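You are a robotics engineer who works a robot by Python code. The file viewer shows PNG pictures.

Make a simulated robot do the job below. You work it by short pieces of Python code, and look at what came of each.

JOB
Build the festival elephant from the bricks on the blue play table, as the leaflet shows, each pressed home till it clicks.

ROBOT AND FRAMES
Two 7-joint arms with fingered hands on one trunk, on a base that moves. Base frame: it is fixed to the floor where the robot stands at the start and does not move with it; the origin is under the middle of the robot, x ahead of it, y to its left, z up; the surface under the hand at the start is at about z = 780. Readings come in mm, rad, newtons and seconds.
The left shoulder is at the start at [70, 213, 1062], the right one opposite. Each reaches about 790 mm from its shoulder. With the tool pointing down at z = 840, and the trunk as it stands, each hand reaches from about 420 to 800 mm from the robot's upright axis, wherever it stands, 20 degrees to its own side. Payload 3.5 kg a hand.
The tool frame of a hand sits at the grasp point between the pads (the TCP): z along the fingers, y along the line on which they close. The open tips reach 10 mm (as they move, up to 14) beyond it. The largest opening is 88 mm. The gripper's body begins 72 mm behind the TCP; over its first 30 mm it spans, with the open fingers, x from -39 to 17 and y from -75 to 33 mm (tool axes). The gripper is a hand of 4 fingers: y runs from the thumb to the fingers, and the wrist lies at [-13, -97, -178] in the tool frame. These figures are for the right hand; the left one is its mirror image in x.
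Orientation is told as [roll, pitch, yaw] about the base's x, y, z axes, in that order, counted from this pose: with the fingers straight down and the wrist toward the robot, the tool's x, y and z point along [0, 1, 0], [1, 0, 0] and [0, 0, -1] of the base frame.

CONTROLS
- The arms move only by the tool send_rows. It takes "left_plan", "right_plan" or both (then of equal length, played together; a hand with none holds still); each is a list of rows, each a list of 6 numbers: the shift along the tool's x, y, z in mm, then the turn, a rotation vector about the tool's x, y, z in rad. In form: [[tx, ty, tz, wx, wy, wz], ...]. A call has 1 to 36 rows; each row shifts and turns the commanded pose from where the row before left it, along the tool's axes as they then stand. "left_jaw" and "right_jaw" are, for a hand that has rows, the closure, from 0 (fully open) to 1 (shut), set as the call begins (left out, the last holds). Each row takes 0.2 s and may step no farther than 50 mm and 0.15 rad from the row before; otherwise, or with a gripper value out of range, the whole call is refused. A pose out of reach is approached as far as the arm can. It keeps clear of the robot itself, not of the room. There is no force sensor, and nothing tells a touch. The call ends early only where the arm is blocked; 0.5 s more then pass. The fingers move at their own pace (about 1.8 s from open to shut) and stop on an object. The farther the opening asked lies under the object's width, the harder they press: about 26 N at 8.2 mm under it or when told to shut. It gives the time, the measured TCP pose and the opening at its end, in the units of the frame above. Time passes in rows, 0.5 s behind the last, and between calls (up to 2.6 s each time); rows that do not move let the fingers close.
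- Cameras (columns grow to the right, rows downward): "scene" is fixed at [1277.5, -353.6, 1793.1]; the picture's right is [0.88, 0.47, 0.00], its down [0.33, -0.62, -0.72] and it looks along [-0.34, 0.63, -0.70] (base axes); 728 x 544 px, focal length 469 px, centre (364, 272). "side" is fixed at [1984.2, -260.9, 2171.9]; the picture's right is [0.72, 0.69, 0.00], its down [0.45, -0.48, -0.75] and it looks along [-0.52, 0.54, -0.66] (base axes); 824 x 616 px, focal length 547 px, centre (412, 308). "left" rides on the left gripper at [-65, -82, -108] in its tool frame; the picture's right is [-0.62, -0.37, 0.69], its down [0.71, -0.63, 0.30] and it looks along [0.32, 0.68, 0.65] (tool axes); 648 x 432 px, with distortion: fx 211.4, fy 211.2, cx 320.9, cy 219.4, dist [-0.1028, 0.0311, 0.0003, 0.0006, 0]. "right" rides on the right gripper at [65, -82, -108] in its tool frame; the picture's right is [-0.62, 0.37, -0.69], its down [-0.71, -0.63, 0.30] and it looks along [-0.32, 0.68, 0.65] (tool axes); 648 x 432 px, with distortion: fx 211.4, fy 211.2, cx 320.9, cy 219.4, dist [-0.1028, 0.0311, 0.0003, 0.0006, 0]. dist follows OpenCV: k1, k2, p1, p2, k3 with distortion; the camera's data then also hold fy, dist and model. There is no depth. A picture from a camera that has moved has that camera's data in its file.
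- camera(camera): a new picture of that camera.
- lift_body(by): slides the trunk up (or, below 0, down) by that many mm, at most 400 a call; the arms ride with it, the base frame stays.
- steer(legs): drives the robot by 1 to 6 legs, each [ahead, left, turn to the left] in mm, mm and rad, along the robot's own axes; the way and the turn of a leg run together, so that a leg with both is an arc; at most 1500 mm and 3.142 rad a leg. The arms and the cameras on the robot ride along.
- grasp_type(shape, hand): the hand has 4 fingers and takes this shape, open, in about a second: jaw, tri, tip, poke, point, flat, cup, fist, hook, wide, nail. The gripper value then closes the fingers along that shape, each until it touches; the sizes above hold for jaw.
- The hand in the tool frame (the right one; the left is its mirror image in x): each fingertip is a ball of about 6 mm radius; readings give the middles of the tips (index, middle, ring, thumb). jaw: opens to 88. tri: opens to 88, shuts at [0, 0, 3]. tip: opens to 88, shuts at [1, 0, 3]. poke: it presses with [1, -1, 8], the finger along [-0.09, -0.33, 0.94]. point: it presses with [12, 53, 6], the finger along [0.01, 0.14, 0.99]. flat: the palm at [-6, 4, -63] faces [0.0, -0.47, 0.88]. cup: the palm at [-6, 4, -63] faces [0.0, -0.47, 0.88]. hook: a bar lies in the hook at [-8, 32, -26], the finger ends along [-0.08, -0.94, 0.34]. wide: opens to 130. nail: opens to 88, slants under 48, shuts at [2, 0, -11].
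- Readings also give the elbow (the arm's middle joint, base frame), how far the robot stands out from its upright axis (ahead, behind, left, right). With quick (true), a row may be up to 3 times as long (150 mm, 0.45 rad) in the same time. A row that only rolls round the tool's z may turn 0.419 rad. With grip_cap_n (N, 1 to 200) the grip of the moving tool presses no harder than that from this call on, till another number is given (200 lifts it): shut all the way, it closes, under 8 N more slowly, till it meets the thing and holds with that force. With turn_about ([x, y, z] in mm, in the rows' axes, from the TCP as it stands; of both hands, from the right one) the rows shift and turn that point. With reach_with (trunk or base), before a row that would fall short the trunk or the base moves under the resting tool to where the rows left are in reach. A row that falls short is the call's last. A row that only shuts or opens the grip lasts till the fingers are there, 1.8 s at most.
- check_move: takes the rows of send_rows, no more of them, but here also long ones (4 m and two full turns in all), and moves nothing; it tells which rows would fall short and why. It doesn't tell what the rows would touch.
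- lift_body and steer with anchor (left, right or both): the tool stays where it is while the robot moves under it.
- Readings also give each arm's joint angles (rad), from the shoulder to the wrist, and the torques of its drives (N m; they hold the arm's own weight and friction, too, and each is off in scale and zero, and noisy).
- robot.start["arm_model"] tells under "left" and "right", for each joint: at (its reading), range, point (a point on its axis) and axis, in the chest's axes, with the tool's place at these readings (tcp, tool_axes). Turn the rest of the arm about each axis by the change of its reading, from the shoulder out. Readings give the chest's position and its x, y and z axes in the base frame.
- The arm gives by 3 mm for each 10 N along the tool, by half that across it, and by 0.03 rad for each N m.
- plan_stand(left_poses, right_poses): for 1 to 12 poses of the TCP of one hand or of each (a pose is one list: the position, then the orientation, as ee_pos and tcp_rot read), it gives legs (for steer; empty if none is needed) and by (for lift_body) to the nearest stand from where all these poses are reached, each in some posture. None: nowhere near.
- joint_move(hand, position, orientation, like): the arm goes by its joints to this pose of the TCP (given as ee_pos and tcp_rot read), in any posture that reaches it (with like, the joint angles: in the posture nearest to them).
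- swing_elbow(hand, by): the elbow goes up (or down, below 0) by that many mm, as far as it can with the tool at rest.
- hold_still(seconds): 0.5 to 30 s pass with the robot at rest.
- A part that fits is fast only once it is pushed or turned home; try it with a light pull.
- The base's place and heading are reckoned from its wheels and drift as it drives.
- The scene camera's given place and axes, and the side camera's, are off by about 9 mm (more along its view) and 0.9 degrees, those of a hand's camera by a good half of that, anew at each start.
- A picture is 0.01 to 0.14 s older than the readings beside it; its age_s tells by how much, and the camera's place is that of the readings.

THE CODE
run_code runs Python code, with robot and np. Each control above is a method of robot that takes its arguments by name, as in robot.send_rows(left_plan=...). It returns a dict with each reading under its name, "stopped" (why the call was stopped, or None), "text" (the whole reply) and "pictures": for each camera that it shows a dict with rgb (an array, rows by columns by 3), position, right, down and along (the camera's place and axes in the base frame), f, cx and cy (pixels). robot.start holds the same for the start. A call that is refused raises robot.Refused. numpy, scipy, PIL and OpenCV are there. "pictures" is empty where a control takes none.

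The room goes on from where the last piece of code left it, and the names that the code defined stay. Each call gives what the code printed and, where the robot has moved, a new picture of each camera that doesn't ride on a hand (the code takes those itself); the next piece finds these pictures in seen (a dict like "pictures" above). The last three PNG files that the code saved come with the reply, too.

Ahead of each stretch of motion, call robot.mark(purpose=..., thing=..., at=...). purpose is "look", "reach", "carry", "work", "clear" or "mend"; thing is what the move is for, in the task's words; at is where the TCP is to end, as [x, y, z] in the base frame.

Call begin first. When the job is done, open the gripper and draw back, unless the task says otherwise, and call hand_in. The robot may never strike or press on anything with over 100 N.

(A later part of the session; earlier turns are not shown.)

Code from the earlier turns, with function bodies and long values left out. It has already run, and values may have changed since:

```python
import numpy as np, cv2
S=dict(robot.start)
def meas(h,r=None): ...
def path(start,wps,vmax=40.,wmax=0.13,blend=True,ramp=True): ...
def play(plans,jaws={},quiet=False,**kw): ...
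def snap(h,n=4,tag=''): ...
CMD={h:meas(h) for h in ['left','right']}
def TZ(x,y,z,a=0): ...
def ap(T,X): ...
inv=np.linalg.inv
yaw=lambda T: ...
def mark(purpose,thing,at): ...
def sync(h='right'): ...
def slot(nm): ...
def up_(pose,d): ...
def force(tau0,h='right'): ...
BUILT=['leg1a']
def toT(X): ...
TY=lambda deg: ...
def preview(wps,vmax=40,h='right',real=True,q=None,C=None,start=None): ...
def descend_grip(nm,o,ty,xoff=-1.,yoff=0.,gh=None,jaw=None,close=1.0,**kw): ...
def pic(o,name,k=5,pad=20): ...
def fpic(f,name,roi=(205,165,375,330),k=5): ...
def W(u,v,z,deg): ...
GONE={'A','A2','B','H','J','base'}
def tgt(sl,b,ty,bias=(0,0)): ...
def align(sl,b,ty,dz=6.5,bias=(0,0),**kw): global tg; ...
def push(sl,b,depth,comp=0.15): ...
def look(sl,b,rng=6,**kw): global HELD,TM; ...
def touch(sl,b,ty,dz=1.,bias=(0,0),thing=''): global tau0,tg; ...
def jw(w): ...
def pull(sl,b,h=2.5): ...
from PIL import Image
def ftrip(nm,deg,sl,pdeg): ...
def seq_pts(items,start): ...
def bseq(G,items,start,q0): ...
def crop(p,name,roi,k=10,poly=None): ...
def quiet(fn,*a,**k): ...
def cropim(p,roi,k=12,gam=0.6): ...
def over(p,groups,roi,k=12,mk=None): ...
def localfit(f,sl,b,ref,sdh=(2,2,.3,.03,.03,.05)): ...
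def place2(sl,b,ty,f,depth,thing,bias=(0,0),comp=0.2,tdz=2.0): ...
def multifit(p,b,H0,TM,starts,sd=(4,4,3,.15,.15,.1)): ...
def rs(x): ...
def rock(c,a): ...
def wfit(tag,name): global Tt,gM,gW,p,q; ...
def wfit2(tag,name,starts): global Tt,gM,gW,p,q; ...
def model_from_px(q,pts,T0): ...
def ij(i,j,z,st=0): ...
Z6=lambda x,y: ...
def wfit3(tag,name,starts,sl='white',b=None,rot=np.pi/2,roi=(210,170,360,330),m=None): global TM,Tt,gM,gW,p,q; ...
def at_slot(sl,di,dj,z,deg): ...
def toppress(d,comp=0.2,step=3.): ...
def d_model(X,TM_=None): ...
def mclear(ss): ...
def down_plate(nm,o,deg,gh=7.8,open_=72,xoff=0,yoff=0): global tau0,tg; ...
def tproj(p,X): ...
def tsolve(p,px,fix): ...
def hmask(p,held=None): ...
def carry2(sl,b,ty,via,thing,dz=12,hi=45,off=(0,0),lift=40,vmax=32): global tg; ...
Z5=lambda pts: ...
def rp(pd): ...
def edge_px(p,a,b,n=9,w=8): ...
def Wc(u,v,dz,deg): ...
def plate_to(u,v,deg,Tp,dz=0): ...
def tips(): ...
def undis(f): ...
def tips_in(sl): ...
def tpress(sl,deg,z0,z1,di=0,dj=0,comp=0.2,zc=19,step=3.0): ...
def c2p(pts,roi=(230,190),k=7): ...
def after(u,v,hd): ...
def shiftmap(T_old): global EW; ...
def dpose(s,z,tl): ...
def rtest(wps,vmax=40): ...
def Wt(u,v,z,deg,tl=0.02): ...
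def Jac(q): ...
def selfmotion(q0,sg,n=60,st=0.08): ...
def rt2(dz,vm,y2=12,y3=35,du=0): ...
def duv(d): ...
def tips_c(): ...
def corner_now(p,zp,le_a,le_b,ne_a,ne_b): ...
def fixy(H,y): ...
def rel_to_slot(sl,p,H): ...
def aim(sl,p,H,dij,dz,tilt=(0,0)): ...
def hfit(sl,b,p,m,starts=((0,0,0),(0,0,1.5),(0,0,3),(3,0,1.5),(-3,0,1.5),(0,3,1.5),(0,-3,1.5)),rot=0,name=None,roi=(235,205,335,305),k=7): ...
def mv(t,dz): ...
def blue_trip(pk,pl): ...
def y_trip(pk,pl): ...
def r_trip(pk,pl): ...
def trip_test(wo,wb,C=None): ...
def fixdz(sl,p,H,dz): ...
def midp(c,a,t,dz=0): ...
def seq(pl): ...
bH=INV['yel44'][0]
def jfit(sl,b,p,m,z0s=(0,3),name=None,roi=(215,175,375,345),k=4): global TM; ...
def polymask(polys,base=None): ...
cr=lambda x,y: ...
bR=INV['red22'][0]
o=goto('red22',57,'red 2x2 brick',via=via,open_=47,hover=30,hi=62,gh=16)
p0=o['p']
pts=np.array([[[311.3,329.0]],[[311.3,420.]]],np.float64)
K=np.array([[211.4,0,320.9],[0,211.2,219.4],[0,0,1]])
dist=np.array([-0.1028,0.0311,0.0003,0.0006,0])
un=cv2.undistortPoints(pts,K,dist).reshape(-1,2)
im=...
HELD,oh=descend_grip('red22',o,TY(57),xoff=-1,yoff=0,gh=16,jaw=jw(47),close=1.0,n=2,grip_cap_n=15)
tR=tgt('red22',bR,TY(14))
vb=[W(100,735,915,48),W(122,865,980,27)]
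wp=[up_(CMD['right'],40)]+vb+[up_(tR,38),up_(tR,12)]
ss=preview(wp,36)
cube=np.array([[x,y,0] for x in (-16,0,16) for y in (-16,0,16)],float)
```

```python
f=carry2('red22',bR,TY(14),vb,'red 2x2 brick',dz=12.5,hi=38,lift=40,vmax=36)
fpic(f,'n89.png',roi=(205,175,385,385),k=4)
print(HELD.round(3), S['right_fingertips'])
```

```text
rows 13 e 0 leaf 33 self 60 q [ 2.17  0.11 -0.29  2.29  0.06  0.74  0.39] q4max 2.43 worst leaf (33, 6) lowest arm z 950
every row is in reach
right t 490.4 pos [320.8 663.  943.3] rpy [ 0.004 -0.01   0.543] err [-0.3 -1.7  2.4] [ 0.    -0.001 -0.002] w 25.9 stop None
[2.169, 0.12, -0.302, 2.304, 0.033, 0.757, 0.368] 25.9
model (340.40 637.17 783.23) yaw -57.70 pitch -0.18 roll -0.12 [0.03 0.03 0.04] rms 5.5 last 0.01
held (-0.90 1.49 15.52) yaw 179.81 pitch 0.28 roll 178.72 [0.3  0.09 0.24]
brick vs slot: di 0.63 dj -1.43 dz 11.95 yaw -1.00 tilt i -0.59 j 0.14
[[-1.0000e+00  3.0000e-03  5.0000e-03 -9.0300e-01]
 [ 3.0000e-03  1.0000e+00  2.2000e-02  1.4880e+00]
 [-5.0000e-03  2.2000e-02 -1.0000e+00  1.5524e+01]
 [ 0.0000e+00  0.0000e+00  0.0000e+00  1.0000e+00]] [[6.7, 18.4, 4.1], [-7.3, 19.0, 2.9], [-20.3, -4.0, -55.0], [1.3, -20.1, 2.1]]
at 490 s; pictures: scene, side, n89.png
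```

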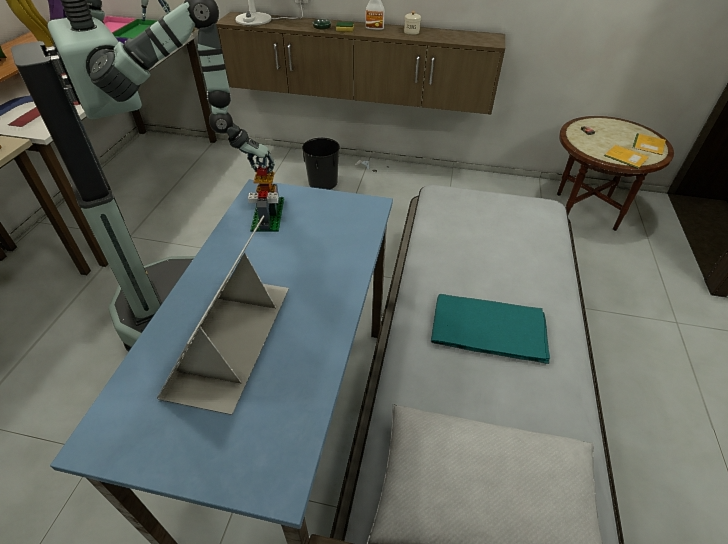

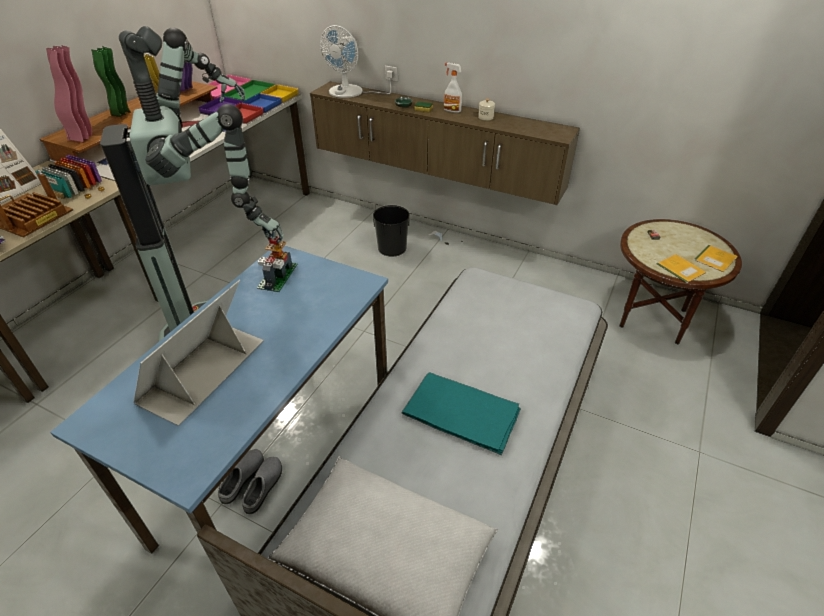

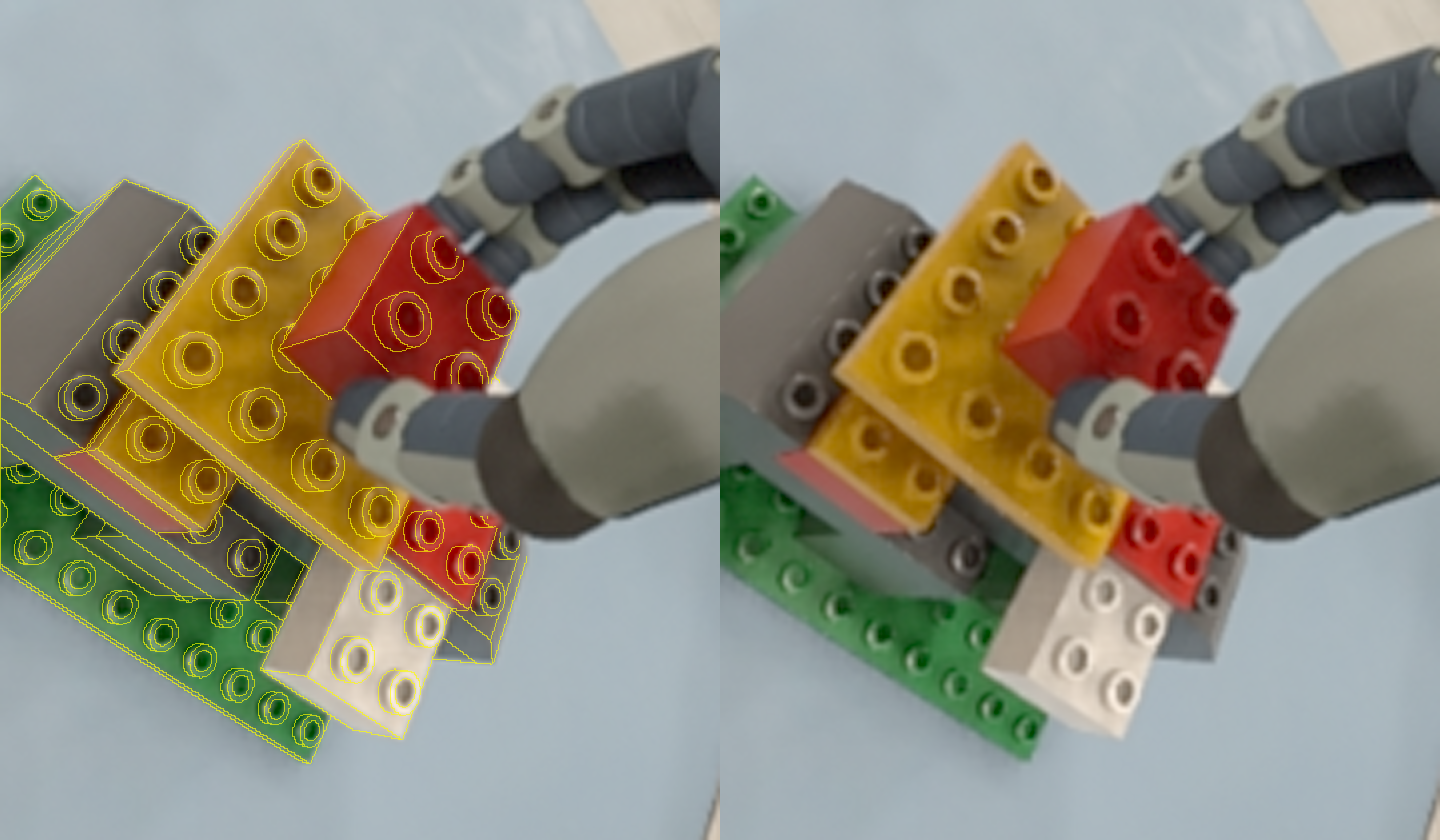

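```python
f=align('red22',bR,TY(14),dz=6.5,sdh=(2,2,1.0,.05,.05,.05))
print(HELD.round(3), S['right_fingertips'])
```

```text
right t 491.5 pos [320.9 667.4 937.7] rpy [ 0.003 -0.017  0.556] err [-0.7  3.2 -0.1] [ 0.002 -0.001 -0.005] w 25.9 stop None
model (339.57 639.19 782.59) yaw -57.80 pitch -0.03 roll -0.16 [0.03 0.03 0.04] rms 5.2 last 0.01
held (-0.85 1.33 15.39) yaw 179.70 pitch 0.35 roll 178.65 [0.3  0.09 0.24]
brick vs slot: di -1.34 dj 0.44 dz 7.06 yaw -0.04 tilt i -0.21 j -0.15
[[-1.0000e+00  5.0000e-03  6.0000e-03 -8.4800e-01]
 [ 5.0000e-03  1.0000e+00  2.3000e-02  1.3350e+00]
 [-6.0000e-03  2.3000e-02 -1.0000e+00  1.5392e+01]
 [ 0.0000e+00  0.0000e+00  0.0000e+00  1.0000e+00]] [[6.7, 18.4, 4.1], [-7.3, 19.0, 2.9], [-20.3, -4.0, -55.0], [1.3, -20.1, 2.1]]
at 491 s; pictures: scene, side
```

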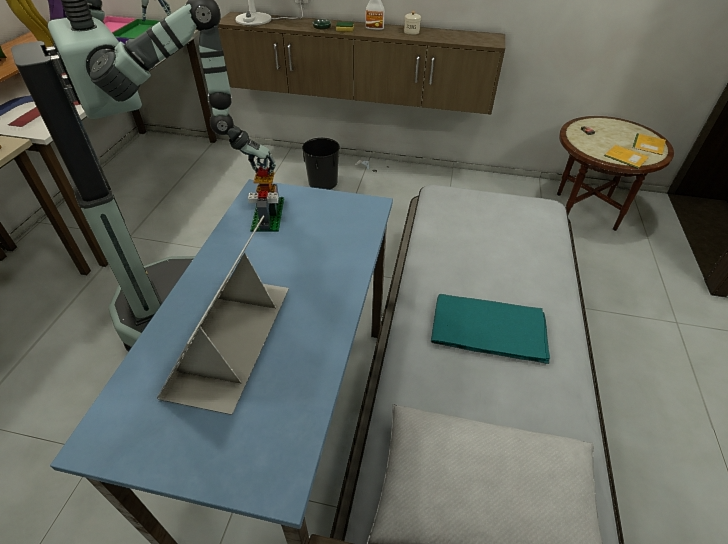

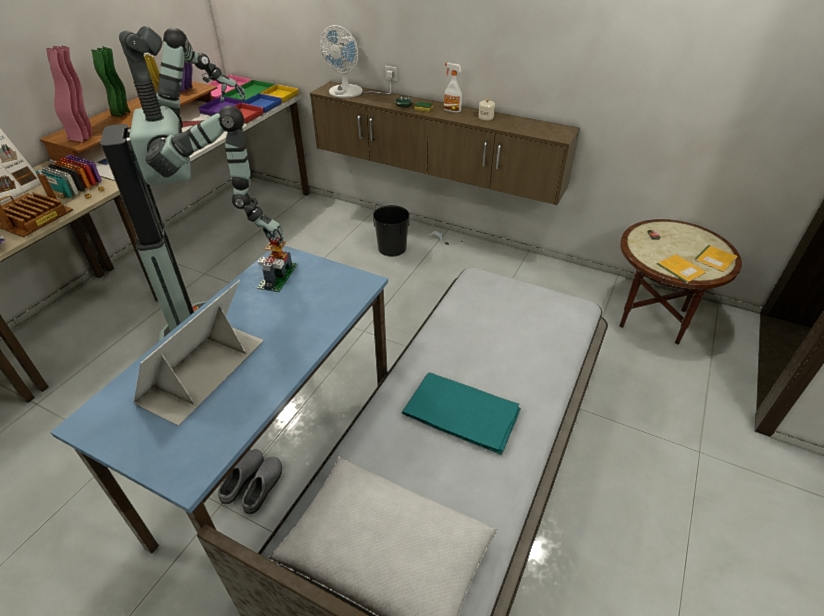

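```python
f=touch('red22',bR,TY(14),dz=1.5,bias=(-0.3,0.1),thing='red 2x2 brick')
print(HELD.round(3), S['right_fingertips'])
```

```text
right t 492.5 pos [321.1 665.4 932.1] rpy [ 0.002 -0.021  0.558] err [-0.1 -0.9 -0. ] [ 0.001 -0.006  0.001] w 26.2 stop None
force in tool [ 0.5 -0.9 -1.1]
model (340.51 638.09 781.66) yaw -57.70 pitch -0.09 roll 0.04 [0.03 0.03 0.04] rms 5.1 last 0.01
held (-1.39 1.34 15.17) yaw 179.74 pitch 0.78 roll 179.18 [0.13 0.09 0.08]
brick vs slot: di -0.27 dj -0.06 dz 2.65 yaw -0.09 tilt i 0.34 j -0.58
[[-1.0000e+00  4.0000e-03  1.4000e-02 -1.3870e+00]
 [ 4.0000e-03  1.0000e+00  1.4000e-02  1.3440e+00]
 [-1.4000e-02  1.4000e-02 -1.0000e+00  1.5171e+01]
 [ 0.0000e+00  0.0000e+00  0.0000e+00  1.0000e+00]] [[6.7, 18.4, 4.1], [-8.6, 18.6, 2.8], [-20.3, -4.0, -55.0], [-0.3, -20.4, 1.2]]
at 493 s; pictures: scene, side
```

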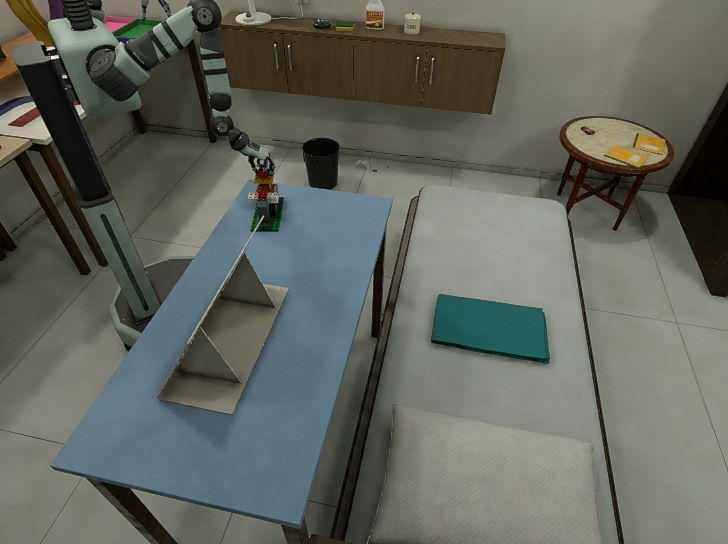

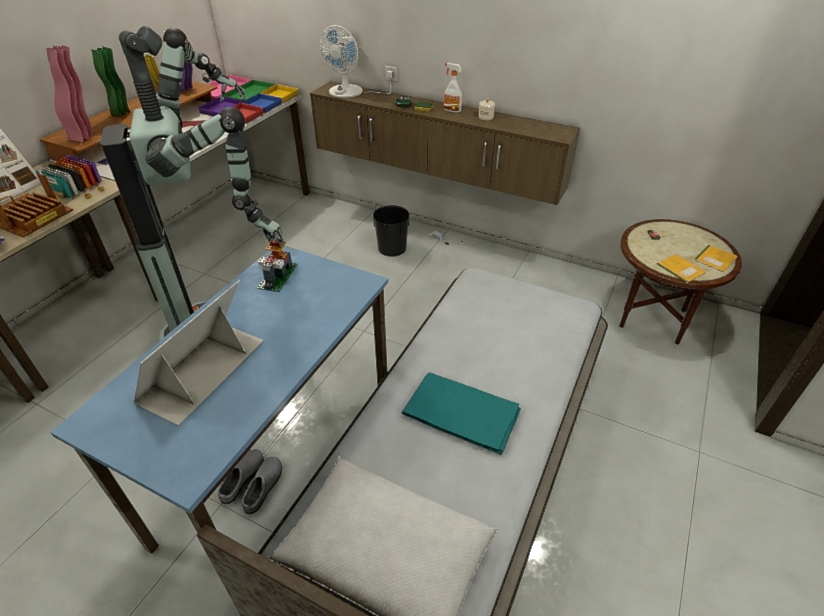

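```python
f=push('red22',bR,9.5,comp=0.13)
fpic(f,'n90.png',roi=(205,175,385,385),k=4)
print(HELD.round(3), S['right_fingertips'])
```

```text
right t 493.6 pos [321.7 666.6 927.9] rpy [ 0.003 -0.027  0.56 ] err [1.7 1.  6.8] [ 0.005 -0.01   0.003] w 27.7 stop None
force in tool [  0.7  -0.2 -20.5]
model (340.61 638.78 781.97) yaw -57.61 pitch -0.03 roll -0.10 [0.03 0.03 0.04] rms 5.4 last 0.39
held (-1.59 0.53 10.54) yaw -179.55 pitch 3.29 roll -179.43 [0.57 0.15 0.43]
brick vs slot: di -0.39 dj -0.49 dz 2.72 yaw -0.85 tilt i 2.17 j -3.10
[[-9.980e-01 -7.000e-03  5.700e-02 -1.589e+00]
 [-8.000e-03  1.000e+00 -9.000e-03  5.330e-01]
 [-5.700e-02 -1.000e-02 -9.980e-01  1.054e+01]
 [ 0.000e+00  0.000e+00  0.000e+00  1.000e+00]] [[6.7, 18.4, 4.1], [-7.9, 18.1, 1.5], [-20.3, -4.0, -55.0], [-0.3, -20.4, 1.2]]
at 494 s; pictures: scene, side, n90.png
```

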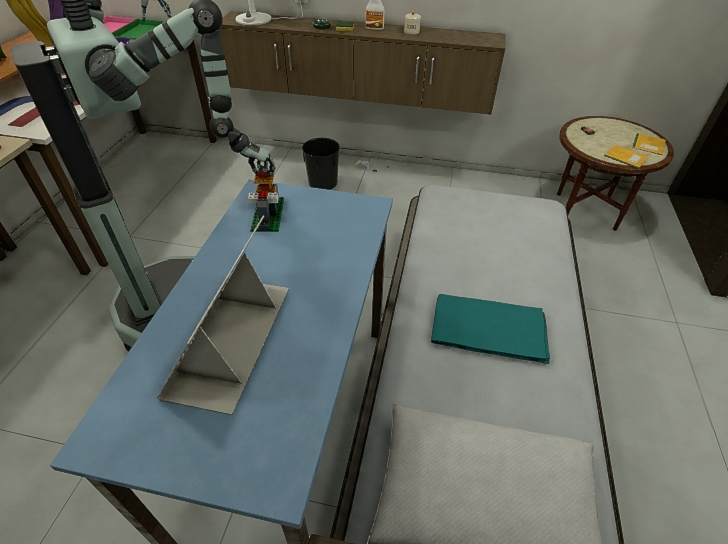

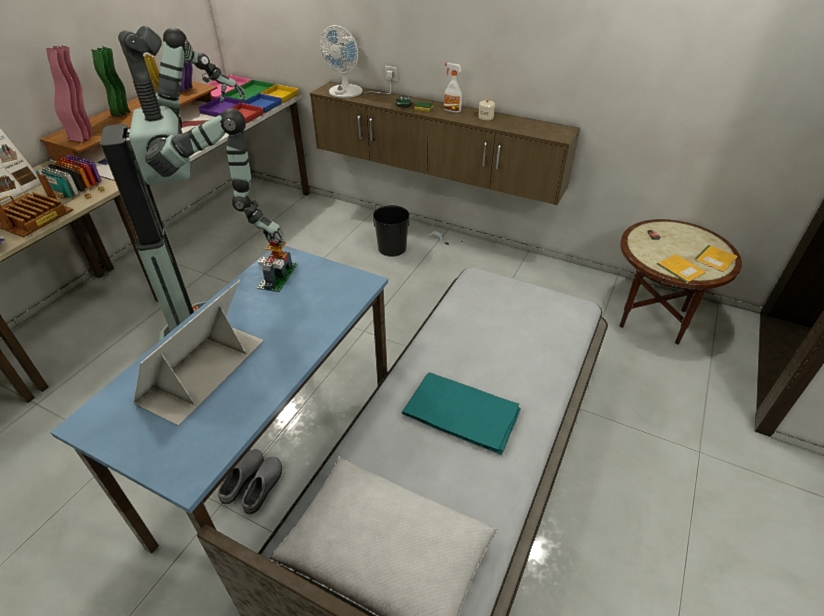

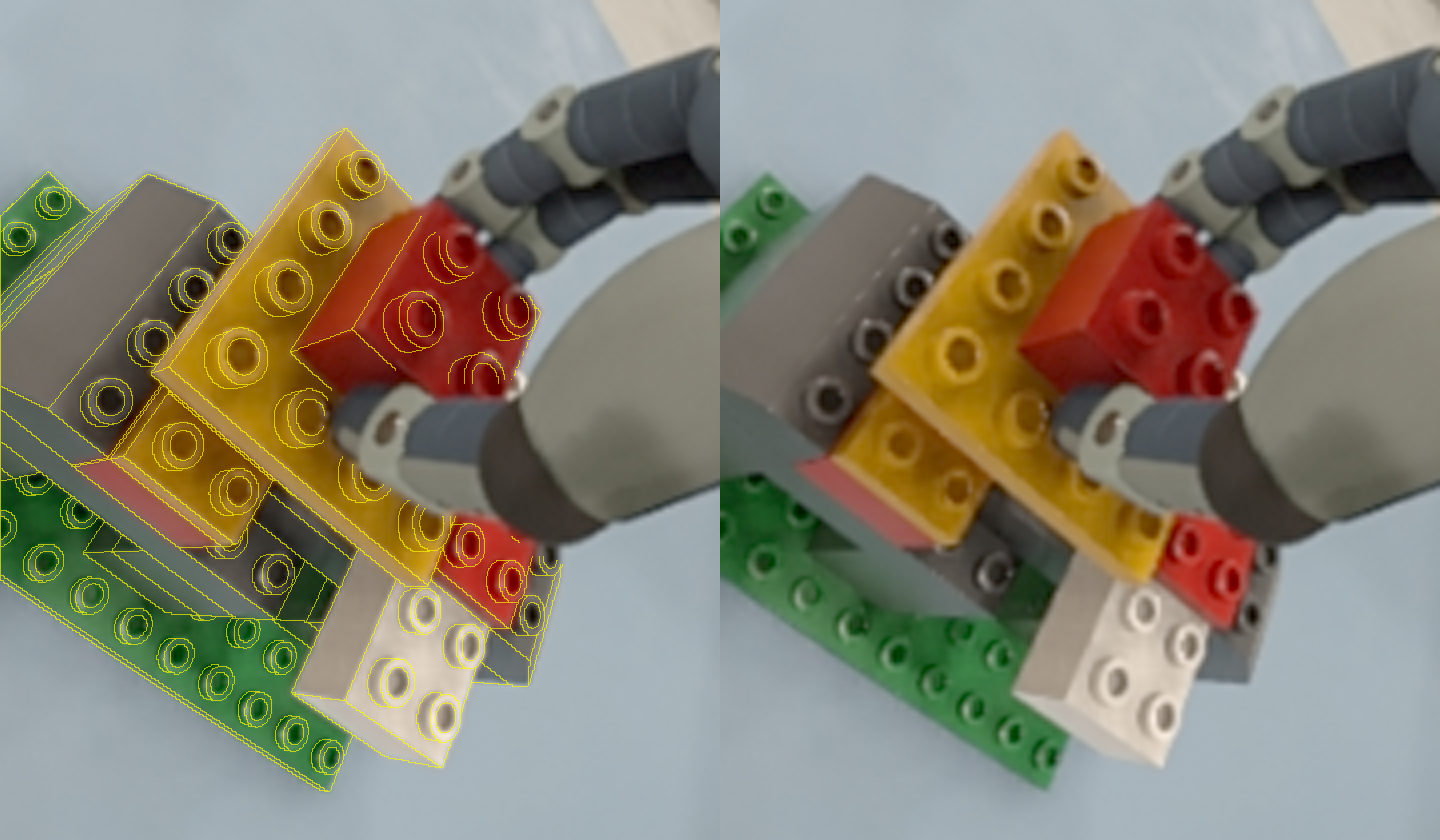

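```python
p=f['p']; mk=hmask(p)
TM=f['TM']
D=hfit('red22',bR,p,mk,starts=((0,0,0),(0,0,3),(0,0,4.2),(3,0,3),(0,-3,3)),name='n91.png',roi=(255,205,355,305),k=7)
tips_in('red22')
```

```text
(0, 0, 0) -> [-0.14 -0.01  2.52] [ 0.41 -0.76 -0.15] rms 5.61 last 0.01
(0, 0, 3) -> [-0.16  0.03  2.53] [ 0.49 -0.71 -0.15] rms 5.61 last 0.01
(0, 0, 4.2) -> [-0.17  0.02  2.54] [ 0.49 -0.66 -0.16] rms 5.63 last 0.02
(3, 0, 3) -> [-0.15  0.02  2.51] [ 0.46 -0.7  -0.17] rms 5.62 last 0.00
(0, -3, 3) -> [-0.15  0.03  2.53] [ 0.49 -0.74 -0.14] rms 5.61 last 0.01
tcp in slot [-2.  -1.3 13.2] tips [[-8.6, 17.2, 9.7], [6.0, 16.8, 12.2], [18.5, -7.0, 68.0], [-1.8, -21.7, 11.5]]
at 494 s; pictures: n91.png
```

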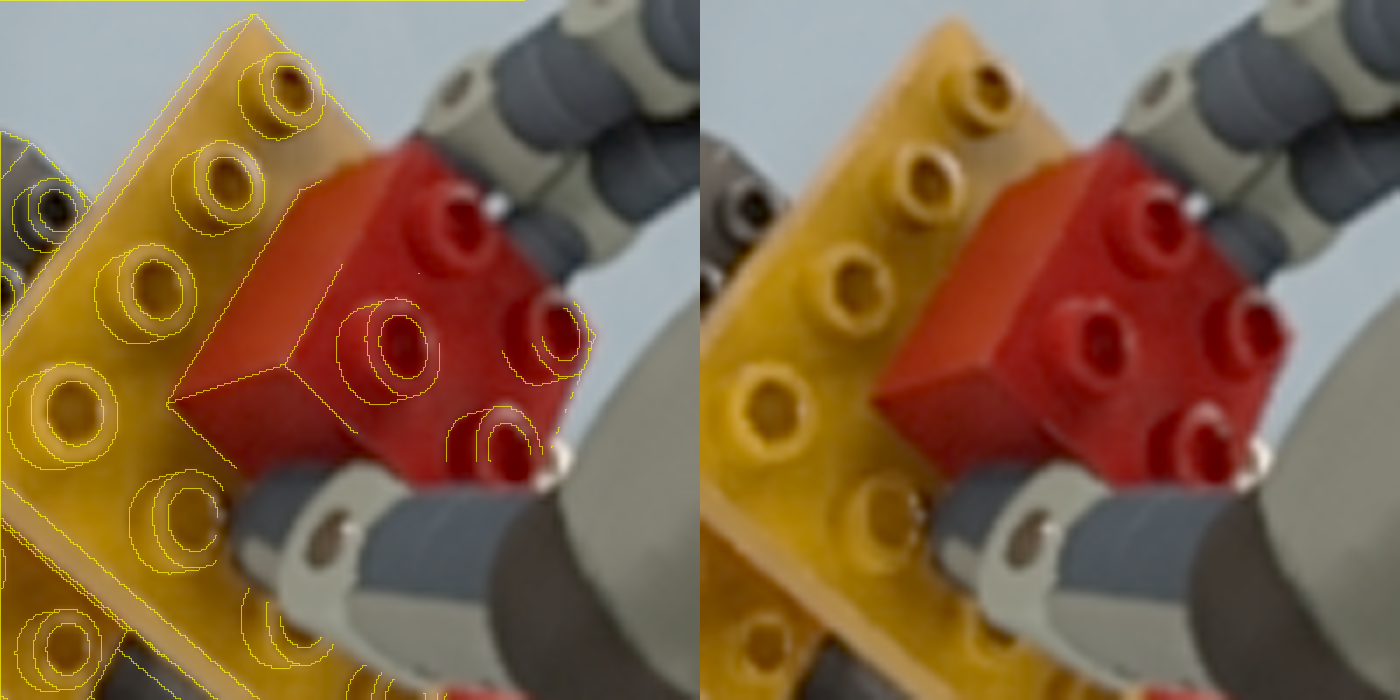

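```python
gR=at_slot('red22',-0.8,-1.3,20,14)
mark('mend','red 2x2 brick: regrip to press home',gR[0])
u0=at_slot('red22',-1.5,-1.3,12.5,14)
r=play({'right':[u0,u0,up_(gR,-3),gR]},{'right':jw(40)},grip_cap_n=200)
p=snap('right',4,'regrip22'); mk=hmask(p)
Tm,D=jfit('red22',bR,p,mk,z0s=(0,3),name='n92.png',roi=(205,175,385,385))
TM=Tm; tips_in('red22')
```

```text
right t 494.9 pos [322.  665.3 935.8] rpy [0.001 0.002 0.573] err [-0.3 -0.3  1.1] [-0.     0.002  0.008] w 40.3 stop None
0 model (339.97 638.40 783.29) yaw -57.66 pitch -0.09 roll -0.23 | D [0.37 0.32 2.59] [ 1.23  0.84 -0.26] rms 5.80
3 model (339.97 638.40 783.29) yaw -57.66 pitch -0.09 roll -0.23 | D [0.41 0.39 2.54] [ 1.3   0.84 -0.2 ] rms 5.80
tcp in slot [-0.5 -1.4 19.9] tips [[-6.7, 24.6, 17.5], [6.8, 23.6, 16.7], [20.5, -6.4, 69.0], [-0.2, -28.2, 17.4]]
at 495 s; pictures: scene, side, n92.png
```

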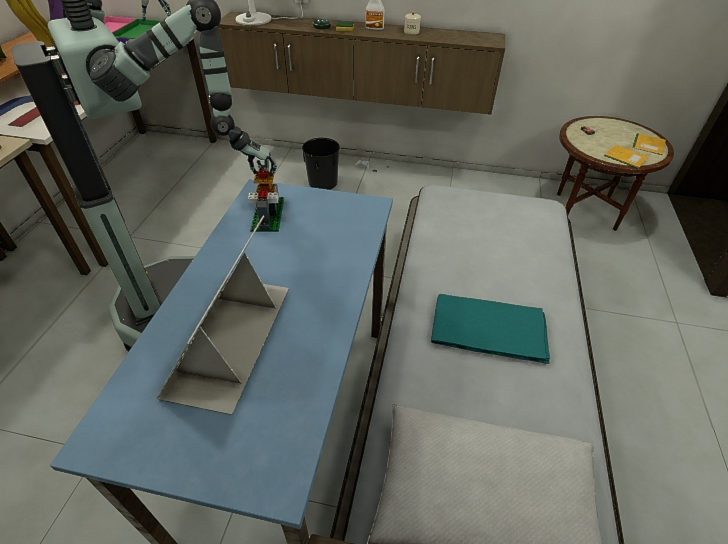

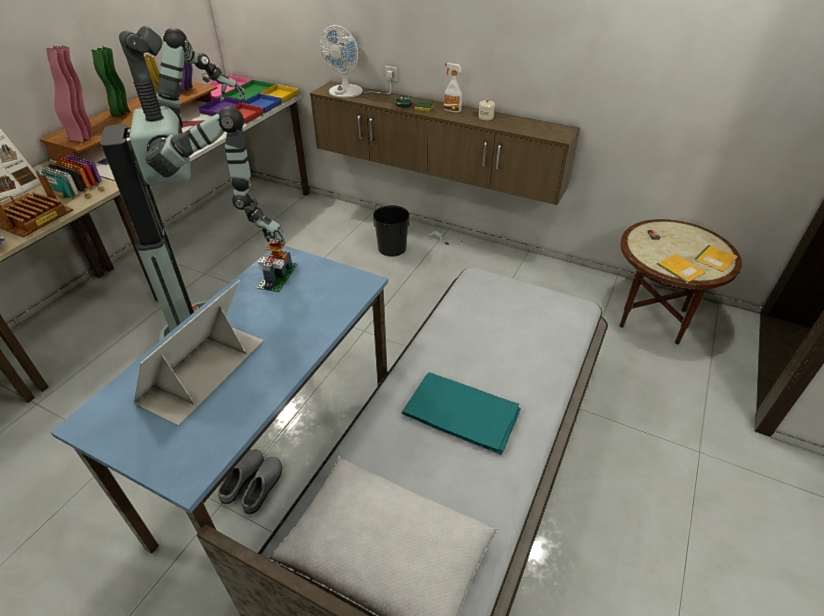

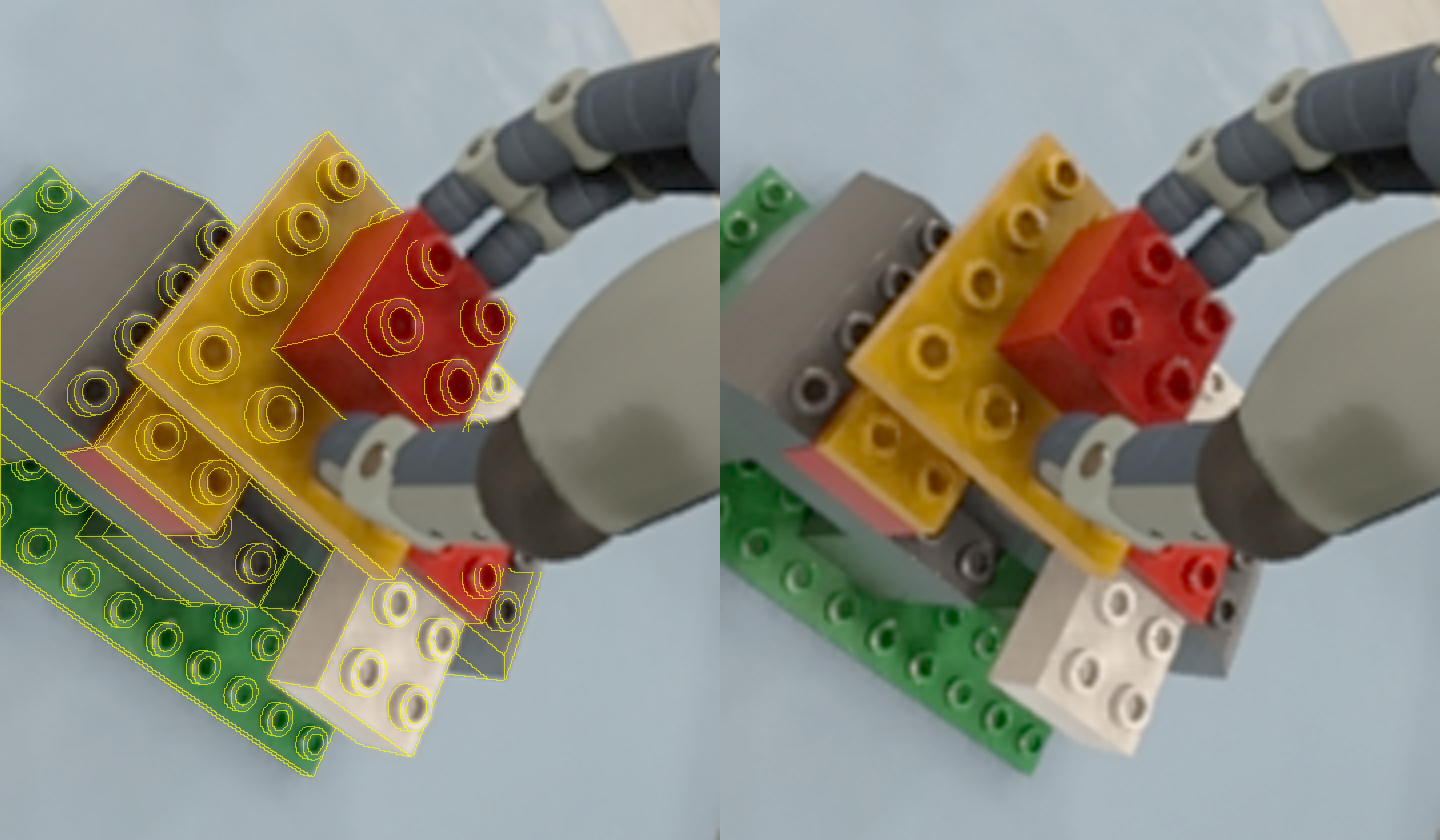

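```python
c=CMD['right']; tau0=S['right_joint torques']
r=play({'right':[c]},{'right':1.0},grip_cap_n=200)
pM,RM=meas('right'); Tt=np.eye(4); Tt[:3,:3]=RM; Tt[:3,3]=pM
Hn=inv(Tt)@TM@slot('red22')@TZ(0,0,2.6,0)
k_=np.round(yaw(inv(Hn)@HELD)/(np.pi/2)); HELD=Hn@TZ(0,0,0,k_*np.pi/2)
f=look('red22',bR,rng=3,sdh=(2,2,1.5,.05,.05,.05))
print('force in tool',(c[1].T@force(tau0)).round(1)); tips_in('red22')
fpic(f,'n93.png',roi=(235,195,365,325),k=5)
```

```text
right t 496.0 pos [321.9 665.5 935.6] rpy [0.001 0.002 0.573] err [-0.4 -0.1  0.9] [-0.     0.002  0.008] w 28.2 stop None
model (339.90 638.42 783.33) yaw -57.70 pitch -0.11 roll -0.23 [0.03 0.03 0.04] rms 4.9 last 0.01
held (-1.31 2.15 17.41) yaw -178.70 pitch -0.79 roll -179.10 [0.33 0.1  0.28]
brick vs slot: di 0.62 dj 0.85 dz 2.22 yaw -0.76 tilt i 1.02 j 0.94
force in tool [0.4 0.5 1.2]
tcp in slot [-0.6 -1.3 19.6] tips [[-8.6, 17.6, 16.7], [7.4, 17.6, 16.6], [20.6, -7.9, 67.8], [0.1, -20.9, 17.4]]
at 496 s; pictures: scene, side, n93.png
```

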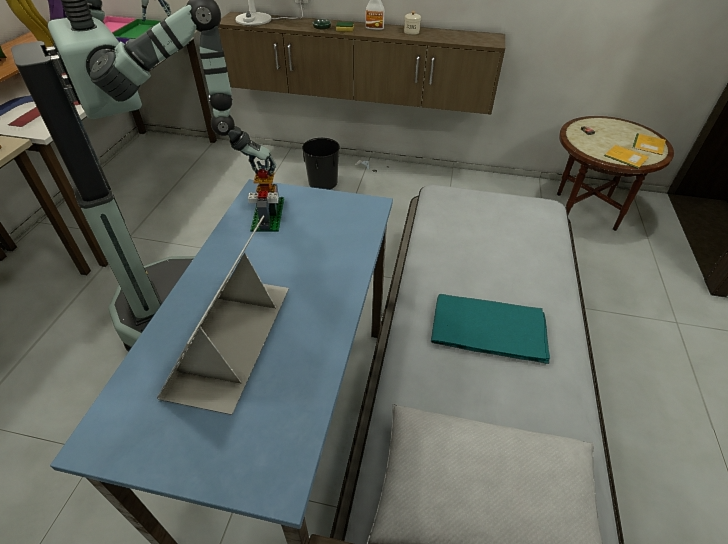

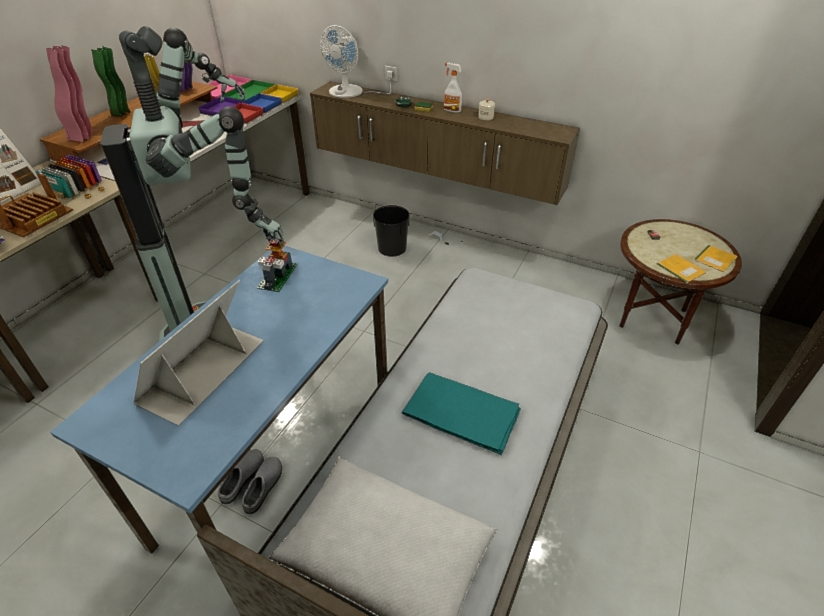

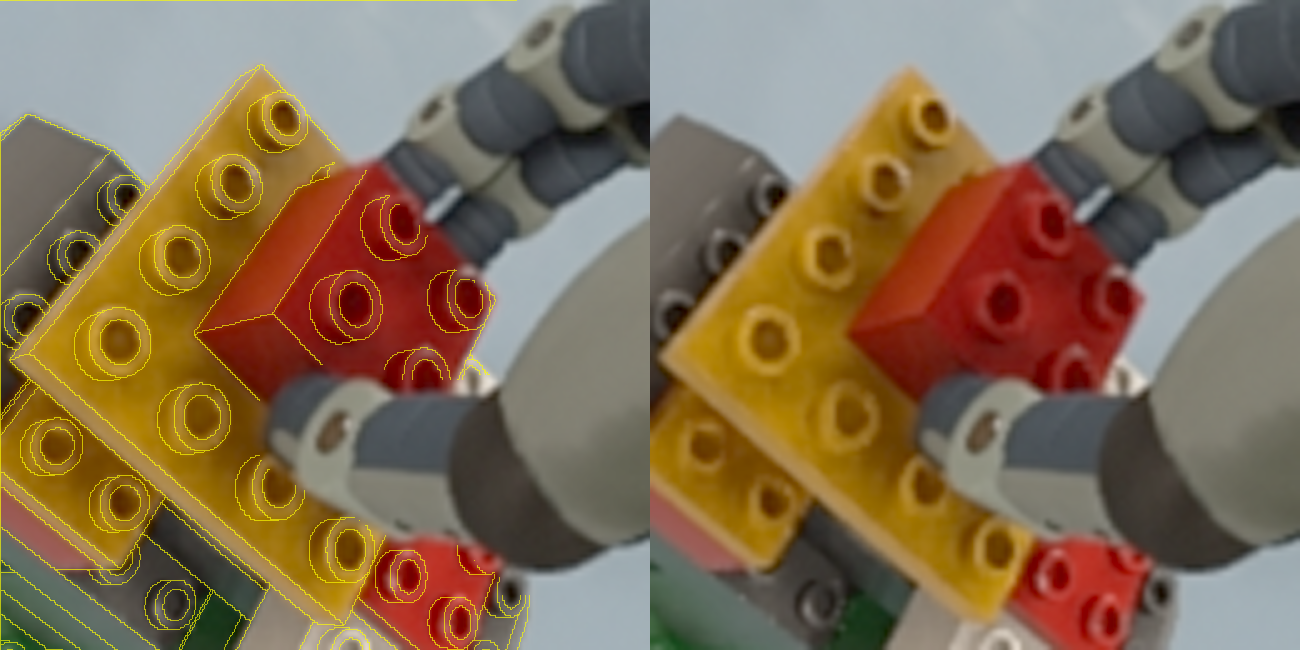

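```python
tg=up_(CMD['right'],-2.6)
mark('work','red 2x2 brick: press home',tg[0])
f=push('red22',bR,10.0,comp=0.16)
tips_in('red22')
p=f['p']; mk=hmask(p)
D=hfit('red22',bR,p,mk,starts=((0,0,0),(0,0,1.5),(0,0,3)),name='n94.png',roi=(255,205,355,305),k=7)
```

```text
right t 497.3 pos [322.7 665.3 929.6] rpy [ 0.004 -0.009  0.574] err [2.1 0.7 7.5] [ 0.008 -0.005  0.009] w 24.1 stop None
force in tool [  0.6   0.5 -20.9]
model (340.95 638.48 782.40) yaw -57.66 pitch -0.02 roll -0.05 [0.03 0.03 0.03] rms 4.9 last 0.44
held (-0.93 0.75 14.85) yaw -178.55 pitch 0.16 roll 178.65 [0.41 0.11 0.35]
brick vs slot: di 0.10 dj -0.30 dz -0.33 yaw -0.90 tilt i -0.79 j 0.11
tcp in slot [-0.8 -1.2 14.5] tips [[-8.8, 17.8, 11.7], [6.3, 17.7, 12.2], [21.0, -5.7, 68.8], [-0.1, -20.1, 12.3]]
(0, 0, 0) -> [ 0.21 -0.05 -0.64] [-0.82  0.11 -0.33] rms 5.12 last 0.01
(0, 0, 1.5) -> [ 0.21 -0.04 -0.65] [-0.8   0.14 -0.34] rms 5.13 last 0.01
(0, 0, 3) -> [ 0.15 -0.02 -0.61] [-0.81  0.42 -0.41] rms 5.17 last 0.14
at 497 s; pictures: scene, side, n94.png
```

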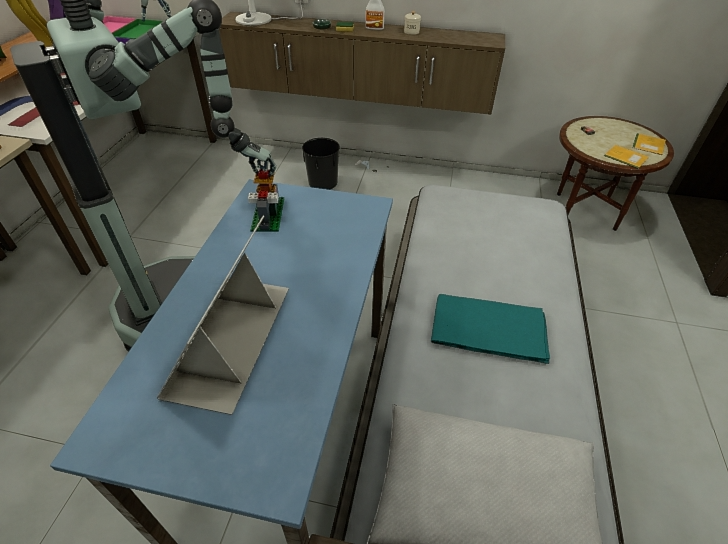

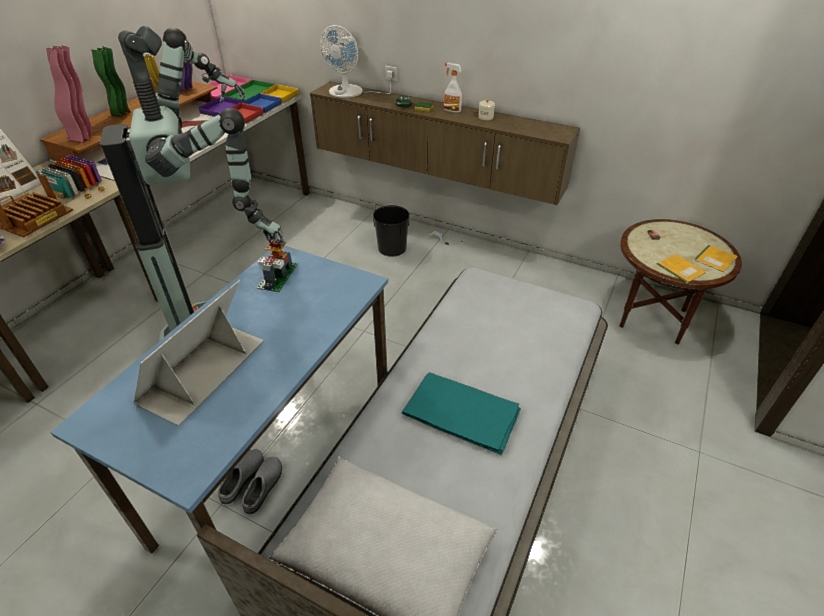

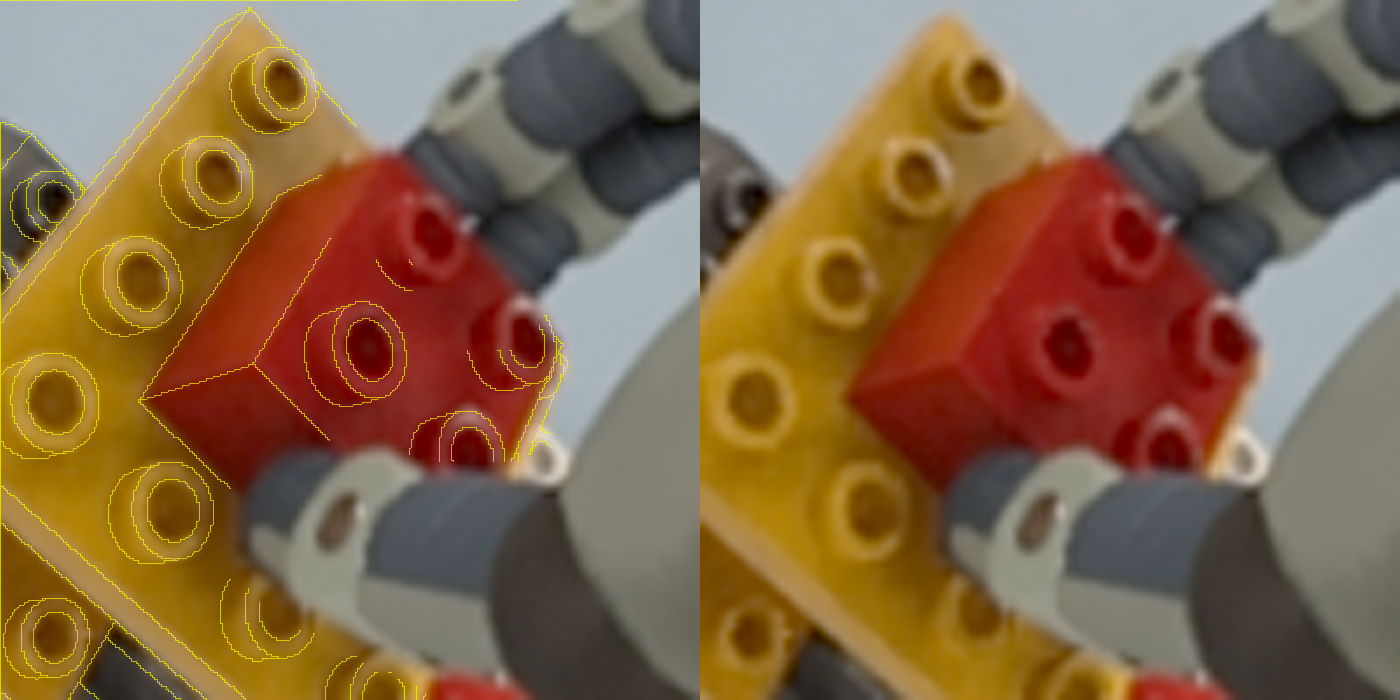

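```python
mark('work','red 2x2 brick: light pull to check',up_(tg,1.0)[0])
TM0=TM.copy()
f=pull('red22',bR,h=1.0)
print('force in tool',(tg[1].T@force(tau0)).round(1)); tips_in('red22')
p=f['p']; mk=hmask(p)
D=hfit('red22',bR,p,mk,starts=((0,0,0),(0,0,3)))
Bsave=list(BUILT); BUILT.append('red22')
try:
    D=hfit('yel44',bH,p,mk,starts=((0,0,0),(0,0,3)))
finally:
    BUILT[:]=Bsave
fpic(f,'n95.png',roi=(205,175,385,385),k=4)
```

```text
right t 498.4 pos [323.7 664.8 931.6] rpy [0.002 0.    0.574] err [ 1.4 -0.8 -1.5] [0.002 0.001 0.009] w 23.3 stop None
model (341.51 639.85 782.45) yaw -56.34 pitch 0.73 roll -0.00 [0.03 0.03 0.04] rms 5.0 last 0.31
held (-0.97 1.22 16.67) yaw -179.85 pitch -0.94 roll 179.67 [0.47 0.11 0.4 ]
brick vs slot: di 0.22 dj 0.20 dz -0.61 yaw -0.92 tilt i -0.31 j 0.32
plate lifted by 0.5
force in tool [0.4 0.6 3.2]
tcp in slot [-0.9 -1.  16. ] tips [[-8.5, 18.1, 13.0], [6.6, 17.7, 13.6], [19.9, -5.5, 70.7], [-0.6, -19.5, 14.7]]
(0, 0, 0) -> [ 0.28 -0.1  -0.61] [-1.13 -0.16 -0.3 ] rms 5.29 last 0.01
(0, 0, 3) -> [ 0.21 -0.04 -0.63] [-1.33  0.39 -0.39] rms 5.27 last 0.29
(0, 0, 0) -> [ 0.14  0.07 -0.32] [-0.2  -0.06 -0.28] rms 5.09 last 0.01
(0, 0, 3) -> [-0.06 -0.19 -0.01] [-0.58  0.35 -0.22] rms 5.17 last 0.12
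at 498 s; pictures: scene, side, n95.png
```

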